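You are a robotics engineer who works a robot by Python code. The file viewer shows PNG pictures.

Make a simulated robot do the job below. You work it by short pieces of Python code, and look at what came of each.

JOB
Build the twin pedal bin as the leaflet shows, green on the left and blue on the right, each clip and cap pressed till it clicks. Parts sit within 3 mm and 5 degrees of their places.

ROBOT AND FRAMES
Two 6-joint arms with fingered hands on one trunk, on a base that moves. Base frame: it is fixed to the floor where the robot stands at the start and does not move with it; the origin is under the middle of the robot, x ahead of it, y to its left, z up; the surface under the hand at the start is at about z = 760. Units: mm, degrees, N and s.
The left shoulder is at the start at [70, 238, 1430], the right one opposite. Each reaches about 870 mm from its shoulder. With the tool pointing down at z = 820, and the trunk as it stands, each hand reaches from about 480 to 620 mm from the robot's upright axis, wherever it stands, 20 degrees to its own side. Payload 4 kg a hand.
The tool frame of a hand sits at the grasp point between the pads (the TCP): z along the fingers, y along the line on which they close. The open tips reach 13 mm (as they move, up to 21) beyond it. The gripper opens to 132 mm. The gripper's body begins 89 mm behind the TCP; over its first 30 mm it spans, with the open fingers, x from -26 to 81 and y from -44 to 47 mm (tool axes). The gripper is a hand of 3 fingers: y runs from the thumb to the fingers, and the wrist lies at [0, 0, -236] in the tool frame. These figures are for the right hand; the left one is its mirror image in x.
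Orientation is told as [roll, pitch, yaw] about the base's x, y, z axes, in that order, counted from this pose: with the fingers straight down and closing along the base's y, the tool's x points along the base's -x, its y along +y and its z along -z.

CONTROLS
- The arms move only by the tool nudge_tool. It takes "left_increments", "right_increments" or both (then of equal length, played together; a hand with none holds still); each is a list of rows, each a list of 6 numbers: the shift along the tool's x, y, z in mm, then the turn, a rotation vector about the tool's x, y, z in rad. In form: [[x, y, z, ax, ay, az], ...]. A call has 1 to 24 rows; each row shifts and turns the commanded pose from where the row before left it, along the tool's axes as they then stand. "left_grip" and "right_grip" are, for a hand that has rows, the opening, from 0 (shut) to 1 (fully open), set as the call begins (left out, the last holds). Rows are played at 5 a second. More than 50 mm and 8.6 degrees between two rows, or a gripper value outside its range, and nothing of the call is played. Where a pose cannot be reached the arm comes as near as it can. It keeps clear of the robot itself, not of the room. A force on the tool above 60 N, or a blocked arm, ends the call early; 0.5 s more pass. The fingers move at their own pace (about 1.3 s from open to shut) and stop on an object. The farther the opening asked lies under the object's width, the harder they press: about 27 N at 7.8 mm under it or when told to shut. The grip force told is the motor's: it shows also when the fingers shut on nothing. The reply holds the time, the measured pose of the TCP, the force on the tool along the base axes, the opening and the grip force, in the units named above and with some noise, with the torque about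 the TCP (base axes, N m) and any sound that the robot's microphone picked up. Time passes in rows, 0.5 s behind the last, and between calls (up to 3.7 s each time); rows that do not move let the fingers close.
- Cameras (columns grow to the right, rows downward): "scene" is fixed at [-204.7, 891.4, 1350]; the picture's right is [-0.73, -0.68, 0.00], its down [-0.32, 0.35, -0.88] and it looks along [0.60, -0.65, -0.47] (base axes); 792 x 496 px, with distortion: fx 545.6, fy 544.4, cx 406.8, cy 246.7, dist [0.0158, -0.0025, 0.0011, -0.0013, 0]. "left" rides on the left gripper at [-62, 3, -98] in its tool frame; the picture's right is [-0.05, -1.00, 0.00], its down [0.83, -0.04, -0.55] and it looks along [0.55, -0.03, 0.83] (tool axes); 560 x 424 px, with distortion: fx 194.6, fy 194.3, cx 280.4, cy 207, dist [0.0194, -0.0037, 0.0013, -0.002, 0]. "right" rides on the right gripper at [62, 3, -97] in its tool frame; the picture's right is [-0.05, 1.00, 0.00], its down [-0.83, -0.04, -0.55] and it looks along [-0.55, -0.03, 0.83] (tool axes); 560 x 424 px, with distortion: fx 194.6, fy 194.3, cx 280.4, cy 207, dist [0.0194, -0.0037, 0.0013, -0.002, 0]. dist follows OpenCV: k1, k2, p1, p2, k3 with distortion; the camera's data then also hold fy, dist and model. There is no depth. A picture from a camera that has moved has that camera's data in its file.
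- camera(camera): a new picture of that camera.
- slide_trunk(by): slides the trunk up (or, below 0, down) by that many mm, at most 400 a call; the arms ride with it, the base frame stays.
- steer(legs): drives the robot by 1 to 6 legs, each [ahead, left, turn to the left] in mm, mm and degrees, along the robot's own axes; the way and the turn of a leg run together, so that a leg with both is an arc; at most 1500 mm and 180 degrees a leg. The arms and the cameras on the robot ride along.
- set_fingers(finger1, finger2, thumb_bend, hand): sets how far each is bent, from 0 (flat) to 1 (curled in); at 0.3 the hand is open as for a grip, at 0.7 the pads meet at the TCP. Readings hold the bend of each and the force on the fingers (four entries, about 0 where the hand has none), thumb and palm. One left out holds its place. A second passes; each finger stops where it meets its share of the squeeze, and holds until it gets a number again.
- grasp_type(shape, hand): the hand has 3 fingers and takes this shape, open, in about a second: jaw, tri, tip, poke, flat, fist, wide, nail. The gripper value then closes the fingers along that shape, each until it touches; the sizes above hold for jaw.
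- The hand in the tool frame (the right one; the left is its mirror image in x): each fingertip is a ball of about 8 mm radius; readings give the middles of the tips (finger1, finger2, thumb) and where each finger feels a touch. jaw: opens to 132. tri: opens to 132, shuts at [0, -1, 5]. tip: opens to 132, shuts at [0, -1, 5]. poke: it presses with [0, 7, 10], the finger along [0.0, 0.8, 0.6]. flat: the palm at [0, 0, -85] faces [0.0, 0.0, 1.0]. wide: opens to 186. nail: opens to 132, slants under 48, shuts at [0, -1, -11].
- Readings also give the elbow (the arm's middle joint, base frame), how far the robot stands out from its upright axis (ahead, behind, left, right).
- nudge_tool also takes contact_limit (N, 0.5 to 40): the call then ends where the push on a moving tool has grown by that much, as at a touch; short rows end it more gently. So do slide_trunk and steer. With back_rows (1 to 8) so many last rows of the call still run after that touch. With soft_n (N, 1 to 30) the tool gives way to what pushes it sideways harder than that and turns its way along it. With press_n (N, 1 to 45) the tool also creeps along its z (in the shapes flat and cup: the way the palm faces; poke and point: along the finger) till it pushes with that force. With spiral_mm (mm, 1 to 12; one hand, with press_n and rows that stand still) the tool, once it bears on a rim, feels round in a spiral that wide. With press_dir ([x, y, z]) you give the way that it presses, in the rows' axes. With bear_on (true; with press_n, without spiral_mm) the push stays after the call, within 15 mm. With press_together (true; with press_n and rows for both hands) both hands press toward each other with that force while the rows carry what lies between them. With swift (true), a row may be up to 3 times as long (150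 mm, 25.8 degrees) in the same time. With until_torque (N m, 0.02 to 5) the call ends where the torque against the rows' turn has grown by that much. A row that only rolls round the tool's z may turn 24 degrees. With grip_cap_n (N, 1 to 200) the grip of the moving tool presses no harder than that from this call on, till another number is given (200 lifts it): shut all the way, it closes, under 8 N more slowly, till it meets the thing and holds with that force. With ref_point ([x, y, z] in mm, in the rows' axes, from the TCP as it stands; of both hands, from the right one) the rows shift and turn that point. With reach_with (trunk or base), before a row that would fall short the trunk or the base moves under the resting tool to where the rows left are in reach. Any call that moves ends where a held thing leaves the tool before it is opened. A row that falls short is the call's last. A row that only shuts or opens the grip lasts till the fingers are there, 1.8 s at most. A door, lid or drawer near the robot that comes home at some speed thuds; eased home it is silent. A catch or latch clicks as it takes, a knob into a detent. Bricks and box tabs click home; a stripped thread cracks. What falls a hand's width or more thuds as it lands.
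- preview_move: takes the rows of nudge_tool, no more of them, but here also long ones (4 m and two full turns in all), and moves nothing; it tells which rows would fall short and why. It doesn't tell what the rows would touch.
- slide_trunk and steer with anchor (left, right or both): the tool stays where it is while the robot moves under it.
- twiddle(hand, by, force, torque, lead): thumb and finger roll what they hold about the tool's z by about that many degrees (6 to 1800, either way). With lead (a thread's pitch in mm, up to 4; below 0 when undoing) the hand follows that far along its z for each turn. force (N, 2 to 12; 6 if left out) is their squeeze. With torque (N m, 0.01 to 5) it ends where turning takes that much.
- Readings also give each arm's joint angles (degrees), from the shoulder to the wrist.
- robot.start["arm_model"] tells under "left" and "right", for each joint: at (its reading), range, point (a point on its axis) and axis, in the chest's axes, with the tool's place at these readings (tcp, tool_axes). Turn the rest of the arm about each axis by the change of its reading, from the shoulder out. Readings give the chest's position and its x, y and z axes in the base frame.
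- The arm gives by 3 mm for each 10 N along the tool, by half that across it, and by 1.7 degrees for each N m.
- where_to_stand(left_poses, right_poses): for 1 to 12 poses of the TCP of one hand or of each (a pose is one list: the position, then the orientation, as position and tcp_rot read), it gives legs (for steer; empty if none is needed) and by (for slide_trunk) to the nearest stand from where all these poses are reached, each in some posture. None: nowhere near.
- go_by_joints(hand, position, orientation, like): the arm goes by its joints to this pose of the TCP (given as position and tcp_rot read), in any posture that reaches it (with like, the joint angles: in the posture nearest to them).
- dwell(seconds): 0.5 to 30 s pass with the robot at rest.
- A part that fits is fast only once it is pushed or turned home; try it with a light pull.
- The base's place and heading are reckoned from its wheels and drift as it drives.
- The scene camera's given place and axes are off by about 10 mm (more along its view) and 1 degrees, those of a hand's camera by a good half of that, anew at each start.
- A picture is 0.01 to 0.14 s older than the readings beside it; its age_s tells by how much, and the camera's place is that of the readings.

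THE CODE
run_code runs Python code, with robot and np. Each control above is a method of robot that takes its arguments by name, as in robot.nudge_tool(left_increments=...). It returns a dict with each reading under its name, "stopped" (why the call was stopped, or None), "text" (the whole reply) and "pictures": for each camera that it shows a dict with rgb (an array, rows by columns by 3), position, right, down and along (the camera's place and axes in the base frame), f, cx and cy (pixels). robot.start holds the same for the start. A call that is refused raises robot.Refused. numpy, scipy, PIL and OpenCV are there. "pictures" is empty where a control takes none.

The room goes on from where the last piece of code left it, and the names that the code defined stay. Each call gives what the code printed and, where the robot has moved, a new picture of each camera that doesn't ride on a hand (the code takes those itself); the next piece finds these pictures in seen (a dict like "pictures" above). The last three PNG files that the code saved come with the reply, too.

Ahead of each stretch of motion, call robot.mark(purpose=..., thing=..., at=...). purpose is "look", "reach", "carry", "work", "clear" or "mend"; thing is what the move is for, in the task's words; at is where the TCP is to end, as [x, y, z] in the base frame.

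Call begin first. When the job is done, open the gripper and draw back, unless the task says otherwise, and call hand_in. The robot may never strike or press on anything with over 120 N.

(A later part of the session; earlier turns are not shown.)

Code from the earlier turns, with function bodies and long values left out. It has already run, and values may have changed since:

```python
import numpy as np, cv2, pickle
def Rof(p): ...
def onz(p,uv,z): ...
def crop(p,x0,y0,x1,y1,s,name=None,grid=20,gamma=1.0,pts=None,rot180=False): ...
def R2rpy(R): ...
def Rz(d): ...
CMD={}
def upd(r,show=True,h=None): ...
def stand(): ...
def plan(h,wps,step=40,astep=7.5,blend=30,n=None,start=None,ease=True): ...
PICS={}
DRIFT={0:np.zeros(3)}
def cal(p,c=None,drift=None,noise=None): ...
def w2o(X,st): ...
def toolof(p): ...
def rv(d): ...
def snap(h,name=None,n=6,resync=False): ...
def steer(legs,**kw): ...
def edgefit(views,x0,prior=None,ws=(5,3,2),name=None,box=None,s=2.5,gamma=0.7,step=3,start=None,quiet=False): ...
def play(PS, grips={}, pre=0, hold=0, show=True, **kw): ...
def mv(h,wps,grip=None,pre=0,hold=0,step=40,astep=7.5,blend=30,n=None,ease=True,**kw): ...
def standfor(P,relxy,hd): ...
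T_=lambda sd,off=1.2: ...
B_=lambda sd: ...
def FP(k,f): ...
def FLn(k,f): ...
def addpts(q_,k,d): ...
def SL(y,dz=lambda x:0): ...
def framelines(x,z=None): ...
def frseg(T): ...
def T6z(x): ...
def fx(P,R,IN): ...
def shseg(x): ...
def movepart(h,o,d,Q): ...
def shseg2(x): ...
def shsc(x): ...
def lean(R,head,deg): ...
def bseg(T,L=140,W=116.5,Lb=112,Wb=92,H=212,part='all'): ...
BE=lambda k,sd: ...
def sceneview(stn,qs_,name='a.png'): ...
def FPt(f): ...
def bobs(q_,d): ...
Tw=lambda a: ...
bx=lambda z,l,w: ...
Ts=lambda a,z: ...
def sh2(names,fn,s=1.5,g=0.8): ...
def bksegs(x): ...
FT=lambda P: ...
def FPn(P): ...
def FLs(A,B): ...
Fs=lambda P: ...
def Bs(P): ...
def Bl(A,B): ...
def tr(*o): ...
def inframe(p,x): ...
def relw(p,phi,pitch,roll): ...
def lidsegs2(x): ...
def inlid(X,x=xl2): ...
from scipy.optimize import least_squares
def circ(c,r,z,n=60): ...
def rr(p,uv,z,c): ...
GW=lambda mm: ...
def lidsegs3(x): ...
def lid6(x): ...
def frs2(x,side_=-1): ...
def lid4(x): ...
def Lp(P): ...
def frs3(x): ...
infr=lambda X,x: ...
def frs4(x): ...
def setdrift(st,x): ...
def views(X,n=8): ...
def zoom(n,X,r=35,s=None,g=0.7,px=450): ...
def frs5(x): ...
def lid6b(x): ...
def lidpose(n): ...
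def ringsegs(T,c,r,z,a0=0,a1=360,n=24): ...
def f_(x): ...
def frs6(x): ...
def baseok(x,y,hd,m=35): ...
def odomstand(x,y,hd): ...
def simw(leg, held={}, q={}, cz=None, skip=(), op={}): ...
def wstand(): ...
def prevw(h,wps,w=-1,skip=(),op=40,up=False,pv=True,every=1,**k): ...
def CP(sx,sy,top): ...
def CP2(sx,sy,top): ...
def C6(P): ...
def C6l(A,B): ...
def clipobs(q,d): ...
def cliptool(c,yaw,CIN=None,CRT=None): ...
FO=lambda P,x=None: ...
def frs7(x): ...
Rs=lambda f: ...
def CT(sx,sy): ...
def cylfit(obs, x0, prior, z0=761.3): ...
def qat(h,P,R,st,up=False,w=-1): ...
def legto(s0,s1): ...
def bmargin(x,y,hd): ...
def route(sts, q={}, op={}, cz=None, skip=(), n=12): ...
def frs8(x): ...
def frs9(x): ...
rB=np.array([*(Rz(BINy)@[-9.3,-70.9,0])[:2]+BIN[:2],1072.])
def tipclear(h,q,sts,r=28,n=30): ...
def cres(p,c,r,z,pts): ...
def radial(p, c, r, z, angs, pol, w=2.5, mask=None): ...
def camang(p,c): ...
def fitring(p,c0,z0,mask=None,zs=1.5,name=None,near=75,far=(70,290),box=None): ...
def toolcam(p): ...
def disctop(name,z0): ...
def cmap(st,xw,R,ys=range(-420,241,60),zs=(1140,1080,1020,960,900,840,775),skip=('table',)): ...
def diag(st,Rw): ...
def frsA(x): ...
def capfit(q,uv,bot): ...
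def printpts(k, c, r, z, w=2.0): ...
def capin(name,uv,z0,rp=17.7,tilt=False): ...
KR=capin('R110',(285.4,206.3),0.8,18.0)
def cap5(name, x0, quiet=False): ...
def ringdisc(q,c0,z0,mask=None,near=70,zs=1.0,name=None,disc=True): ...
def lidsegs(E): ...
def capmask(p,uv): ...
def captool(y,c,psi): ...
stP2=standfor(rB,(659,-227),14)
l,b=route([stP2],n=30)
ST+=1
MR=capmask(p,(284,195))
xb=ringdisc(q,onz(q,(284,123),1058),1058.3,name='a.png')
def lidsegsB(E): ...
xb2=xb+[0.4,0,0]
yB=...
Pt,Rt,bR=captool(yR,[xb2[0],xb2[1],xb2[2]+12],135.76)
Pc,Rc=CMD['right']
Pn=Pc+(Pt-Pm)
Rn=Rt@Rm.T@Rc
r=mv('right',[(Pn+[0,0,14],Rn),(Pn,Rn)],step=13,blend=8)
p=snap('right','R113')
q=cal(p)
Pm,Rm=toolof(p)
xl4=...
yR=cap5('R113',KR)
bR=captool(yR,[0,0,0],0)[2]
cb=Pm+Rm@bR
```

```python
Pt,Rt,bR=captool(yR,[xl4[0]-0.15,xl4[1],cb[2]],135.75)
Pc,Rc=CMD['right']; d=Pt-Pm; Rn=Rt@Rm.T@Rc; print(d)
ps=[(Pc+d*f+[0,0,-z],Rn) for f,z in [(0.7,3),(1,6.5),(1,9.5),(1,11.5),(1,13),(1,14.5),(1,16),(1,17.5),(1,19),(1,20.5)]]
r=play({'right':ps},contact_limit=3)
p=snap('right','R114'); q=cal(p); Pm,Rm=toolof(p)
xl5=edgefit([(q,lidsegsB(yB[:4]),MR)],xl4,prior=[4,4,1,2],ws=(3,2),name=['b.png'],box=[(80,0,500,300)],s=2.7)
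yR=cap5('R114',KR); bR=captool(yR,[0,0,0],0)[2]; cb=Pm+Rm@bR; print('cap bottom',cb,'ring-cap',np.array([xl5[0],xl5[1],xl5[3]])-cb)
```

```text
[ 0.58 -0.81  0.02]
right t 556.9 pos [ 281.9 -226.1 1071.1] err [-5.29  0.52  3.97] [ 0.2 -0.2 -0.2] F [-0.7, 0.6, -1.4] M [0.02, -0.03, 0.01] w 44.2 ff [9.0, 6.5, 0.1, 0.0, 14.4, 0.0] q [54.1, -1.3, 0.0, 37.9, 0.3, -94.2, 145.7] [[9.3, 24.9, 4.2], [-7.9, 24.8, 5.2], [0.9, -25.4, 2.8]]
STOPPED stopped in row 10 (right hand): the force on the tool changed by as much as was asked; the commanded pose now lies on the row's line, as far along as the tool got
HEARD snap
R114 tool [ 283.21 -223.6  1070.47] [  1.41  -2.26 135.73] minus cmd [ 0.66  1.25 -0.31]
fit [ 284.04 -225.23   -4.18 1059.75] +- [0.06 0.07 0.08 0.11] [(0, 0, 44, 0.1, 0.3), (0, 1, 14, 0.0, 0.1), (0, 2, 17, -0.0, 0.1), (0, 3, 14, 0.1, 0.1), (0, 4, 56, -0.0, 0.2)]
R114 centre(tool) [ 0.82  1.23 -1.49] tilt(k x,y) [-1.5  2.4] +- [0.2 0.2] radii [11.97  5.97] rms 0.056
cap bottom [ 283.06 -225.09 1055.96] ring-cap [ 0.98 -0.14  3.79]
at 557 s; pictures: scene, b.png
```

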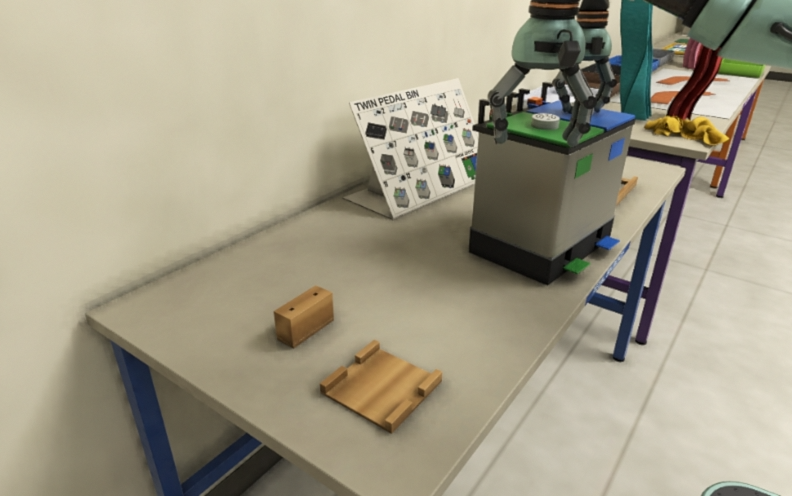

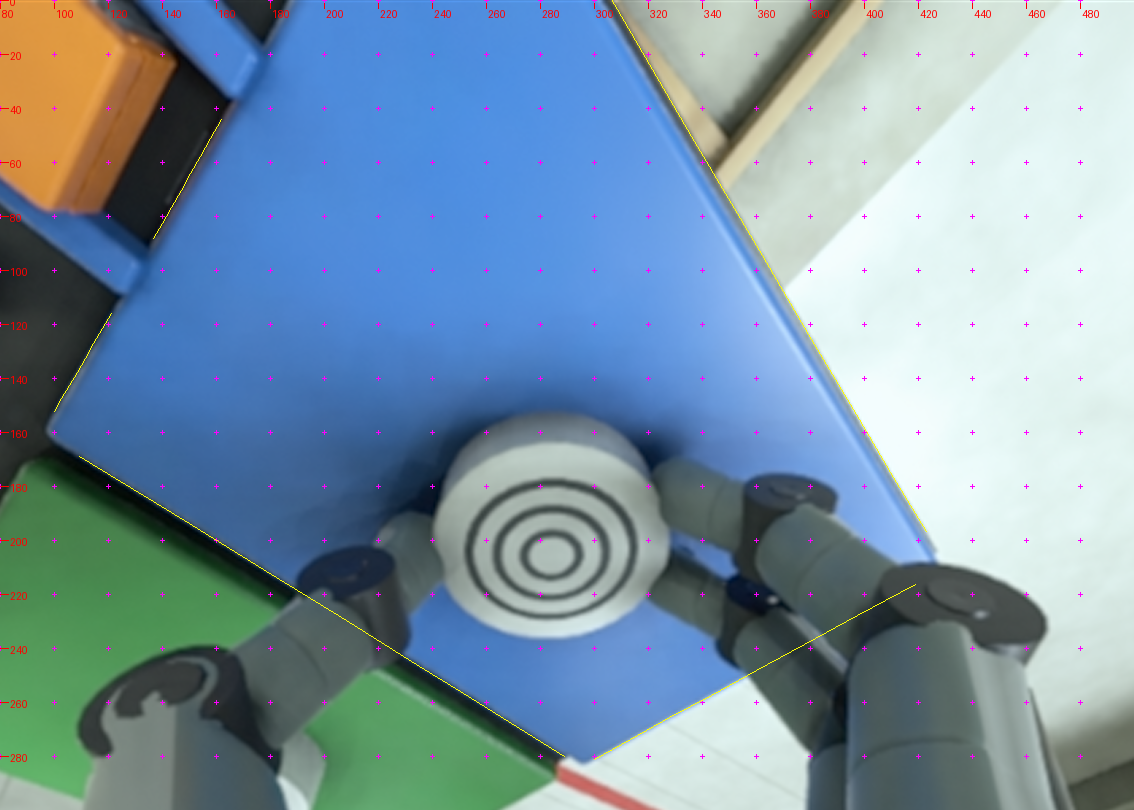

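```python
Pc,Rc=CMD['right']
robot.mark(purpose='work',thing='vent cap for the blue lid',at=[float(Pc[0]),float(Pc[1]),1069])
r=play({'right':[(Pc+[0,0,-1.5*i],Rc) for i in range(1,7)]},contact_limit=10)
p=snap('right','R115'); q=cal(p); Pm,Rm=toolof(p)
xl5=edgefit([(q,lidsegsB(yB[:4]),MR)],xl4,prior=[4,4,1,2],ws=(3,2))
yR=cap5('R115',KR); bR=captool(yR,[0,0,0],0)[2]; cb=Pm+Rm@bR; print('cap bottom',cb,'ring-cap',np.array([xl5[0],xl5[1],xl5[3]])-cb)
```

```text
right t 558.7 pos [ 283.1 -226.5 1068.9] err [ 0.54 -1.65  7.11] [-0. -0. -0.] F [-2.5, 0.2, 1.7] M [0.07, 0.0, 0.02] w 44.2 ff [9.5, 7.1, 0.0, 0.0, 14.3, 0.0] q [54.4, -1.2, 0.0, 37.1, 0.4, -93.7, 145.6] [[8.5, 25.2, 3.5], [-7.7, 25.8, 5.1], [-0.4, -24.8, 2.9]]
STOPPED stopped in row 6 (right hand): the force on the tool changed by as much as was asked; the commanded pose now lies on the row's line, as far along as the tool got
R115 tool [ 283.84 -224.18 1069.67] [  1.36  -2.25 135.77] minus cmd [0.37 1.16 0.39]
fit [ 284.61 -225.58   -4.08 1059.41] +- [0.06 0.07 0.08 0.12] [(0, 0, 44, 0.1, 0.4), (0, 1, 14, 0.0, 0.1), (0, 2, 17, -0.0, 0.1), (0, 3, 14, 0.1, 0.1), (0, 4, 56, -0.1, 0.2)]
R115 centre(tool) [ 0.71  1.28 -1.83] tilt(k x,y) [-1.7  2.4] +- [0.1 0.2] radii [12.    5.98] rms 0.051
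cap bottom [ 283.62 -225.57 1055.51] ring-cap [ 0.98 -0.01  3.91]
at 559 s; pictures: scene
```

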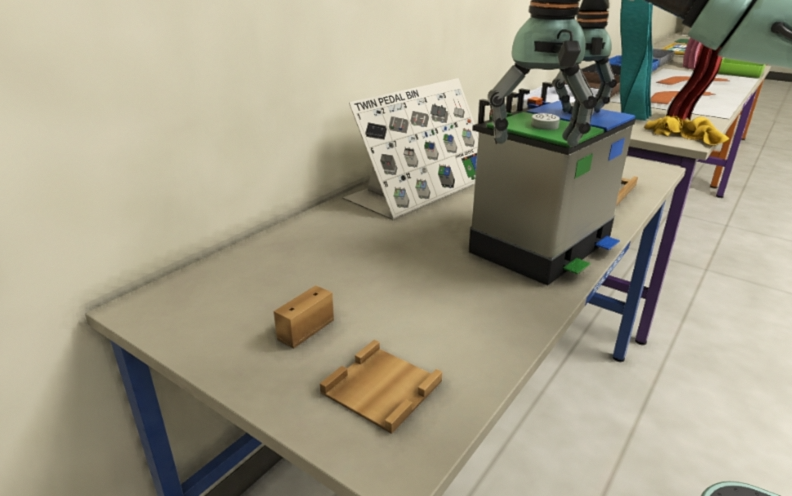

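```python
Pc,Rc=CMD['right']
robot.mark(purpose='clear',thing='vent cap for the blue lid',at=[float(v) for v in Pc+[-15,0,68]])
ps=[(Pc+[0,0,0.5],Rc)]*2+plan('right',[(Pc+[0,0,30],Rc),(Pc+[-15,0,68],Rc)],step=16,blend=15)
r=play({'right':ps},{'right':GW(85)})
p=snap('right','R116'); crop(p,0,0,560,424,2,'a.png')
p=snap('left','L96'); crop(p,0,0,560,424,2,'b.png')
```

```text
right t 561.9 pos [ 267.1 -224.5 1138.1] err [-1.37  0.84  0.81] [-0.1 -0.1 -0. ] F [0.4, 0.3, -0.1] M [-0.03, -0.03, -0.04] w 83.0 ff [0.0, 0.0, 0.0, 0.0, 0.0, 0.0] q [50.8, -1.8, 0.0, 56.2, -0.2, -109.2, 146.0] 
R116 tool [ 267.17 -225.26 1137.42] [  1.41  -2.12 135.73] minus cmd [-1.3   0.09  0.14]
L96 tool [ 165.63  211.54 1127.35] [ -0.03   1.41 132.06] minus cmd [-10.02   6.69  -2.62]
at 562 s; pictures: scene, a.png, b.png
```

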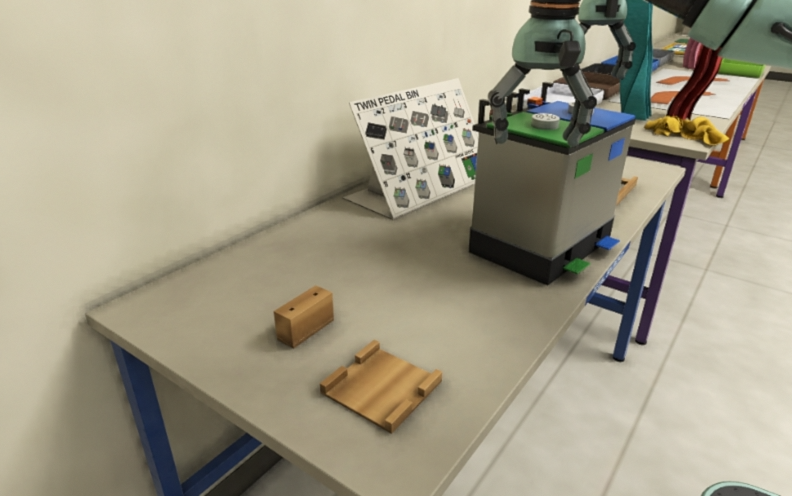

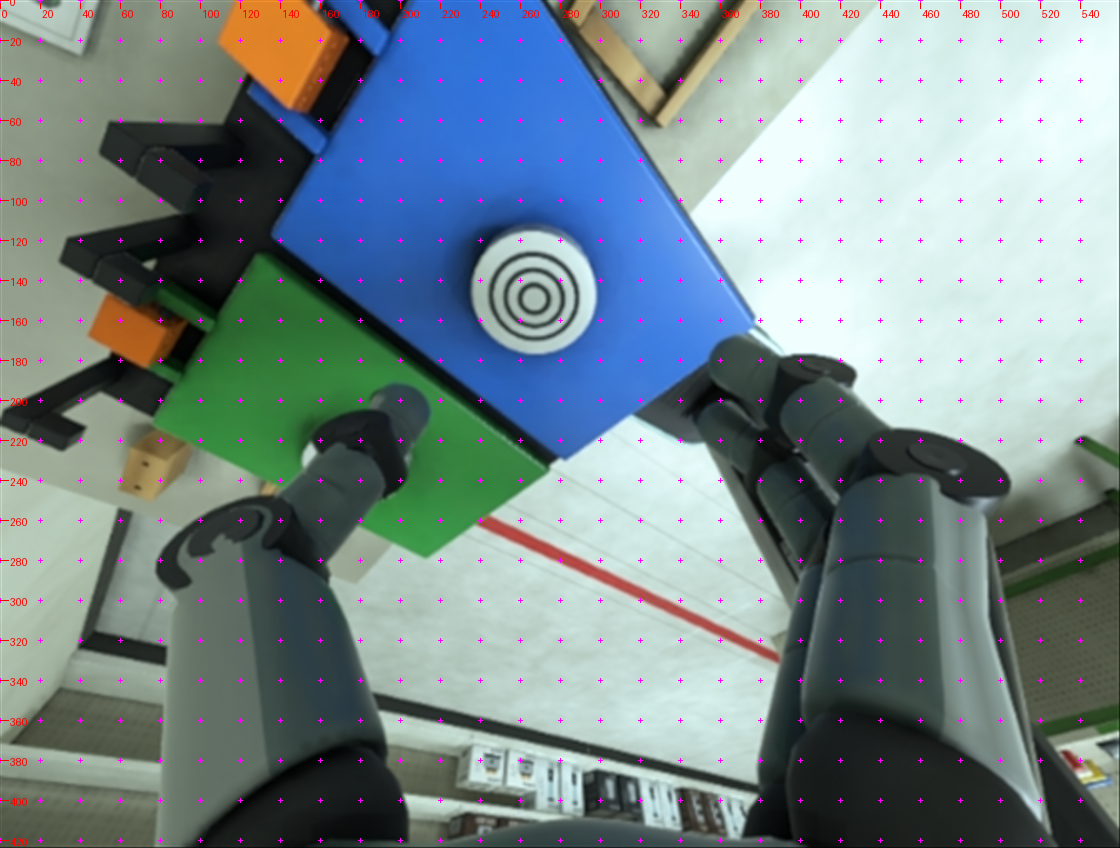

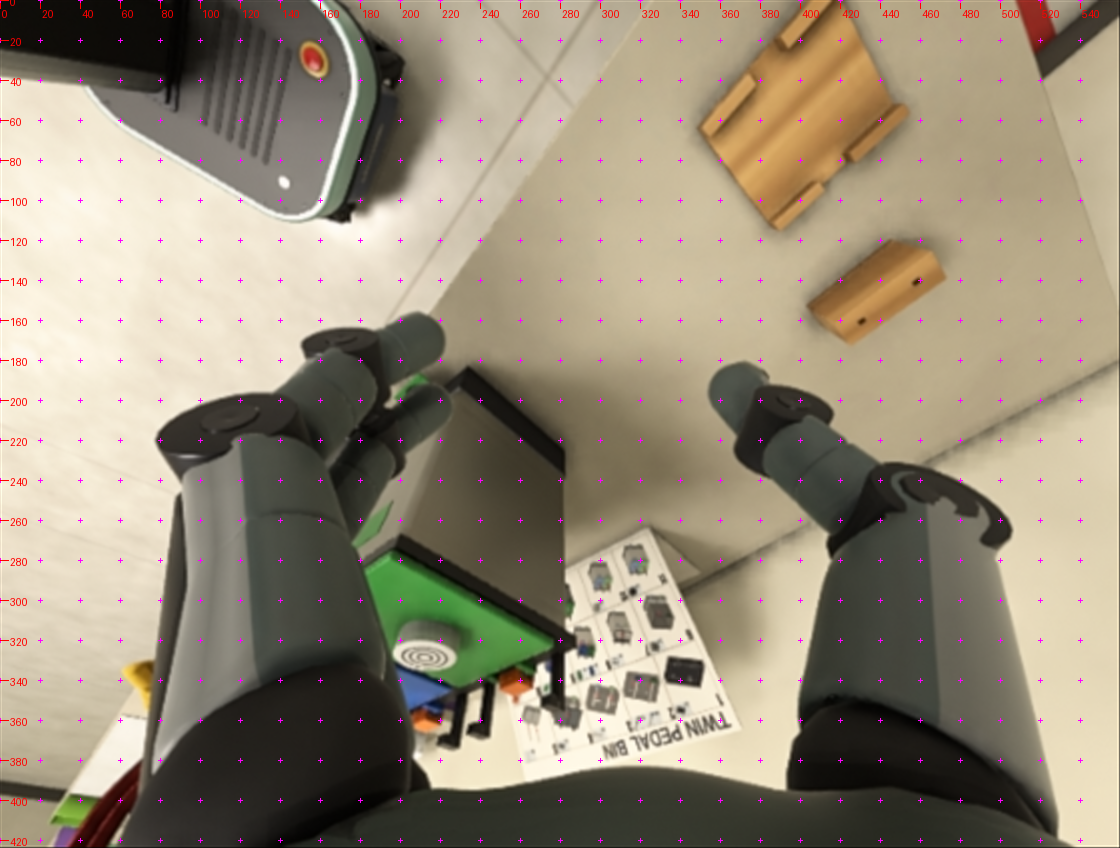

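```python
def capworld(name,uv,z0):
    q=cal(PICS[name]); c=onz(q,uv,z0); obs=[(rp,printpts(q,c,rp,c[2],1.8)) for rp in (18.0,12.0)]+[(25.9,radial(q,c,25.9,c[2],camang(q,c)+np.arange(90,271,10),-1,2.0))]
    def f(y):
        Q=rv([y[3]-50,y[4]-50,0]); kk=dict(q); kk['position']=Q.T@(q['position']-y[:3]); kk['right'],kk['down'],kk['along']=Rof(q)@Q
        return np.concatenate([cres(kk,[0,0],rp,0,A) for rp,A in obs])/.15
    s=least_squares(f,np.r_[c,50,50],loss='soft_l1',diff_step=1e-5); print(name,'top centre',s.x[:3].round(1),'tilt',(s.x[3:]-50).round(1))
capworld('L95',(284.3,159),1071); capworld('R116',(266.8,149),1071)
robot.mark(purpose='clear',thing='twin pedal bin',at=[float(v) for v in CMD['right'][0]+Rz(stand()[2])@[-220,0,0]])
r=steer([[-220,0,0]]); ST+=1; DRIFT[ST]=DRIFT[ST-1].copy(); print(r['stopped'])
p=snap('scene','S28'); crop(p,430,50,690,300,4,'a.png',grid=100)
p=snap('right','R117'); crop(p,0,0,560,424,2,'b.png',grid=100)
```

```text
L95 top centre [ 292.3  -88.2 1069.8] tilt [0.6 0.8]
R116 top centre [ 283.  -226.8 1071.8] tilt [-1.1 -1. ]
time: 564.2 | left_position: [-47.9, 170.3, 1129.2] | left_tcp_rot: [-0.1, 1.3, 132.0] | left_force: [0.1, -0.6, -0.7] | left_moment: [-0.01, 0.0, -0.01] | left_gripper_width: 77.8 | left_grasp_force: 0.0 | left_finger forces: [0.0, 0.0, 0.0, 0.1, 0.0, 0.0] | left_fingertips: [[-12.1, 48.2, 5.3], [11.4, 48.4, 4.2], [0.6, -49.2, 4.6]] | left_joint angles: [43.0, -0.5, 0.0, 68.7, 0.8, -110.8, -147.6] | right_position: [51.7, -266.5, 1137.5] | right_tcp_rot: [1.4, -2.1, 135.6] | right_force: [-0.8, -0.3, -0.7] | right_moment: [-0.05, 0.01, 0.02] | right_gripper_width: 83.0 | right_grasp_force: 0.1 | right_finger forces: [0.0, 0.0, 0.0, 0.0, 0.1, 0.0] | right_fingertips: [[11.5, 49.6, 4.5], [-12.5, 50.1, 4.9], [-0.5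, -51.1, 4.2]] | right_joint angles: [50.8, -1.7, 0.0, 55.9, -0.1, -109.1, 146.0] | robot x, y, heading: [-616.7, -166.8, 10.0] | chest position: [-614.9, -164.8, 1490.9] | stops so far: 1
   left meas-cmd [-12.07   7.89  -0.77] [0.09 0.03 0.61]
   right meas-cmd [-2.28  1.93  0.21] [-0.1  -0.08  0.26]
None
R117 tool [  52.37 -266.69 1139.2 ] [  1.36  -2.28 135.58] minus cmd [-1.61  1.74  1.92]
at 564 s; pictures: scene, a.png, b.png
```

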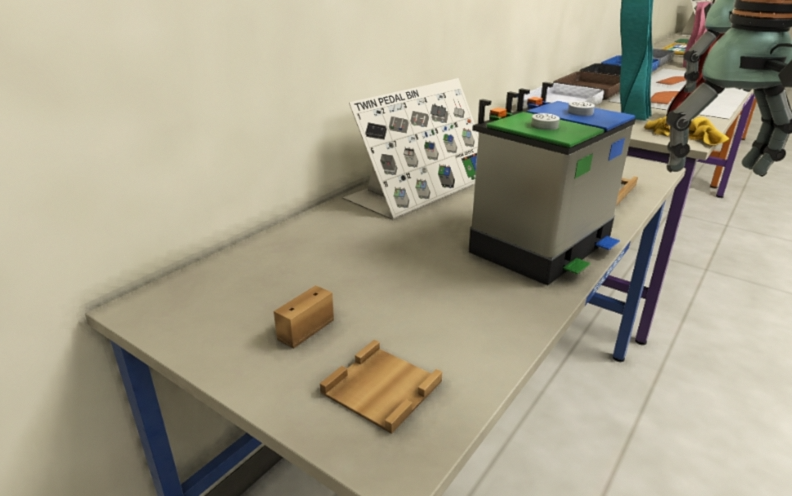

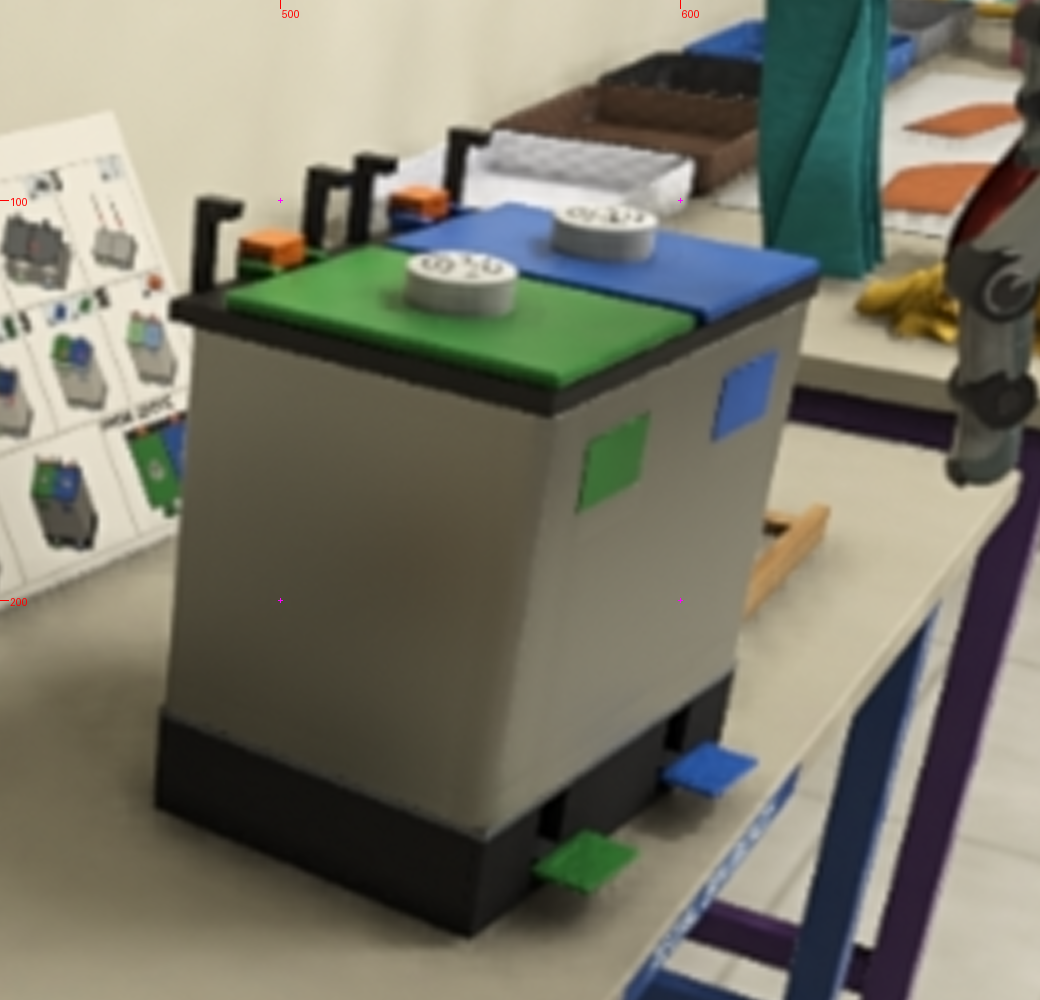

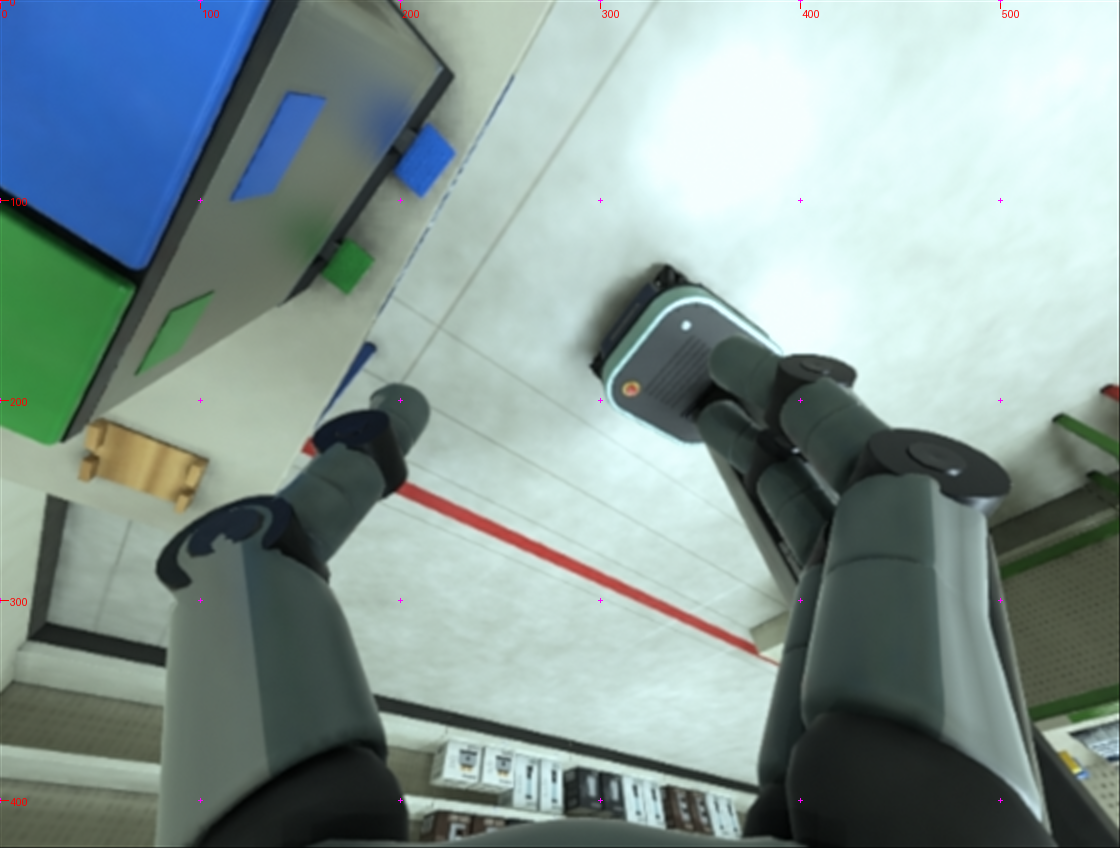

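Request:
hand_in()

```text
Handed in.
```

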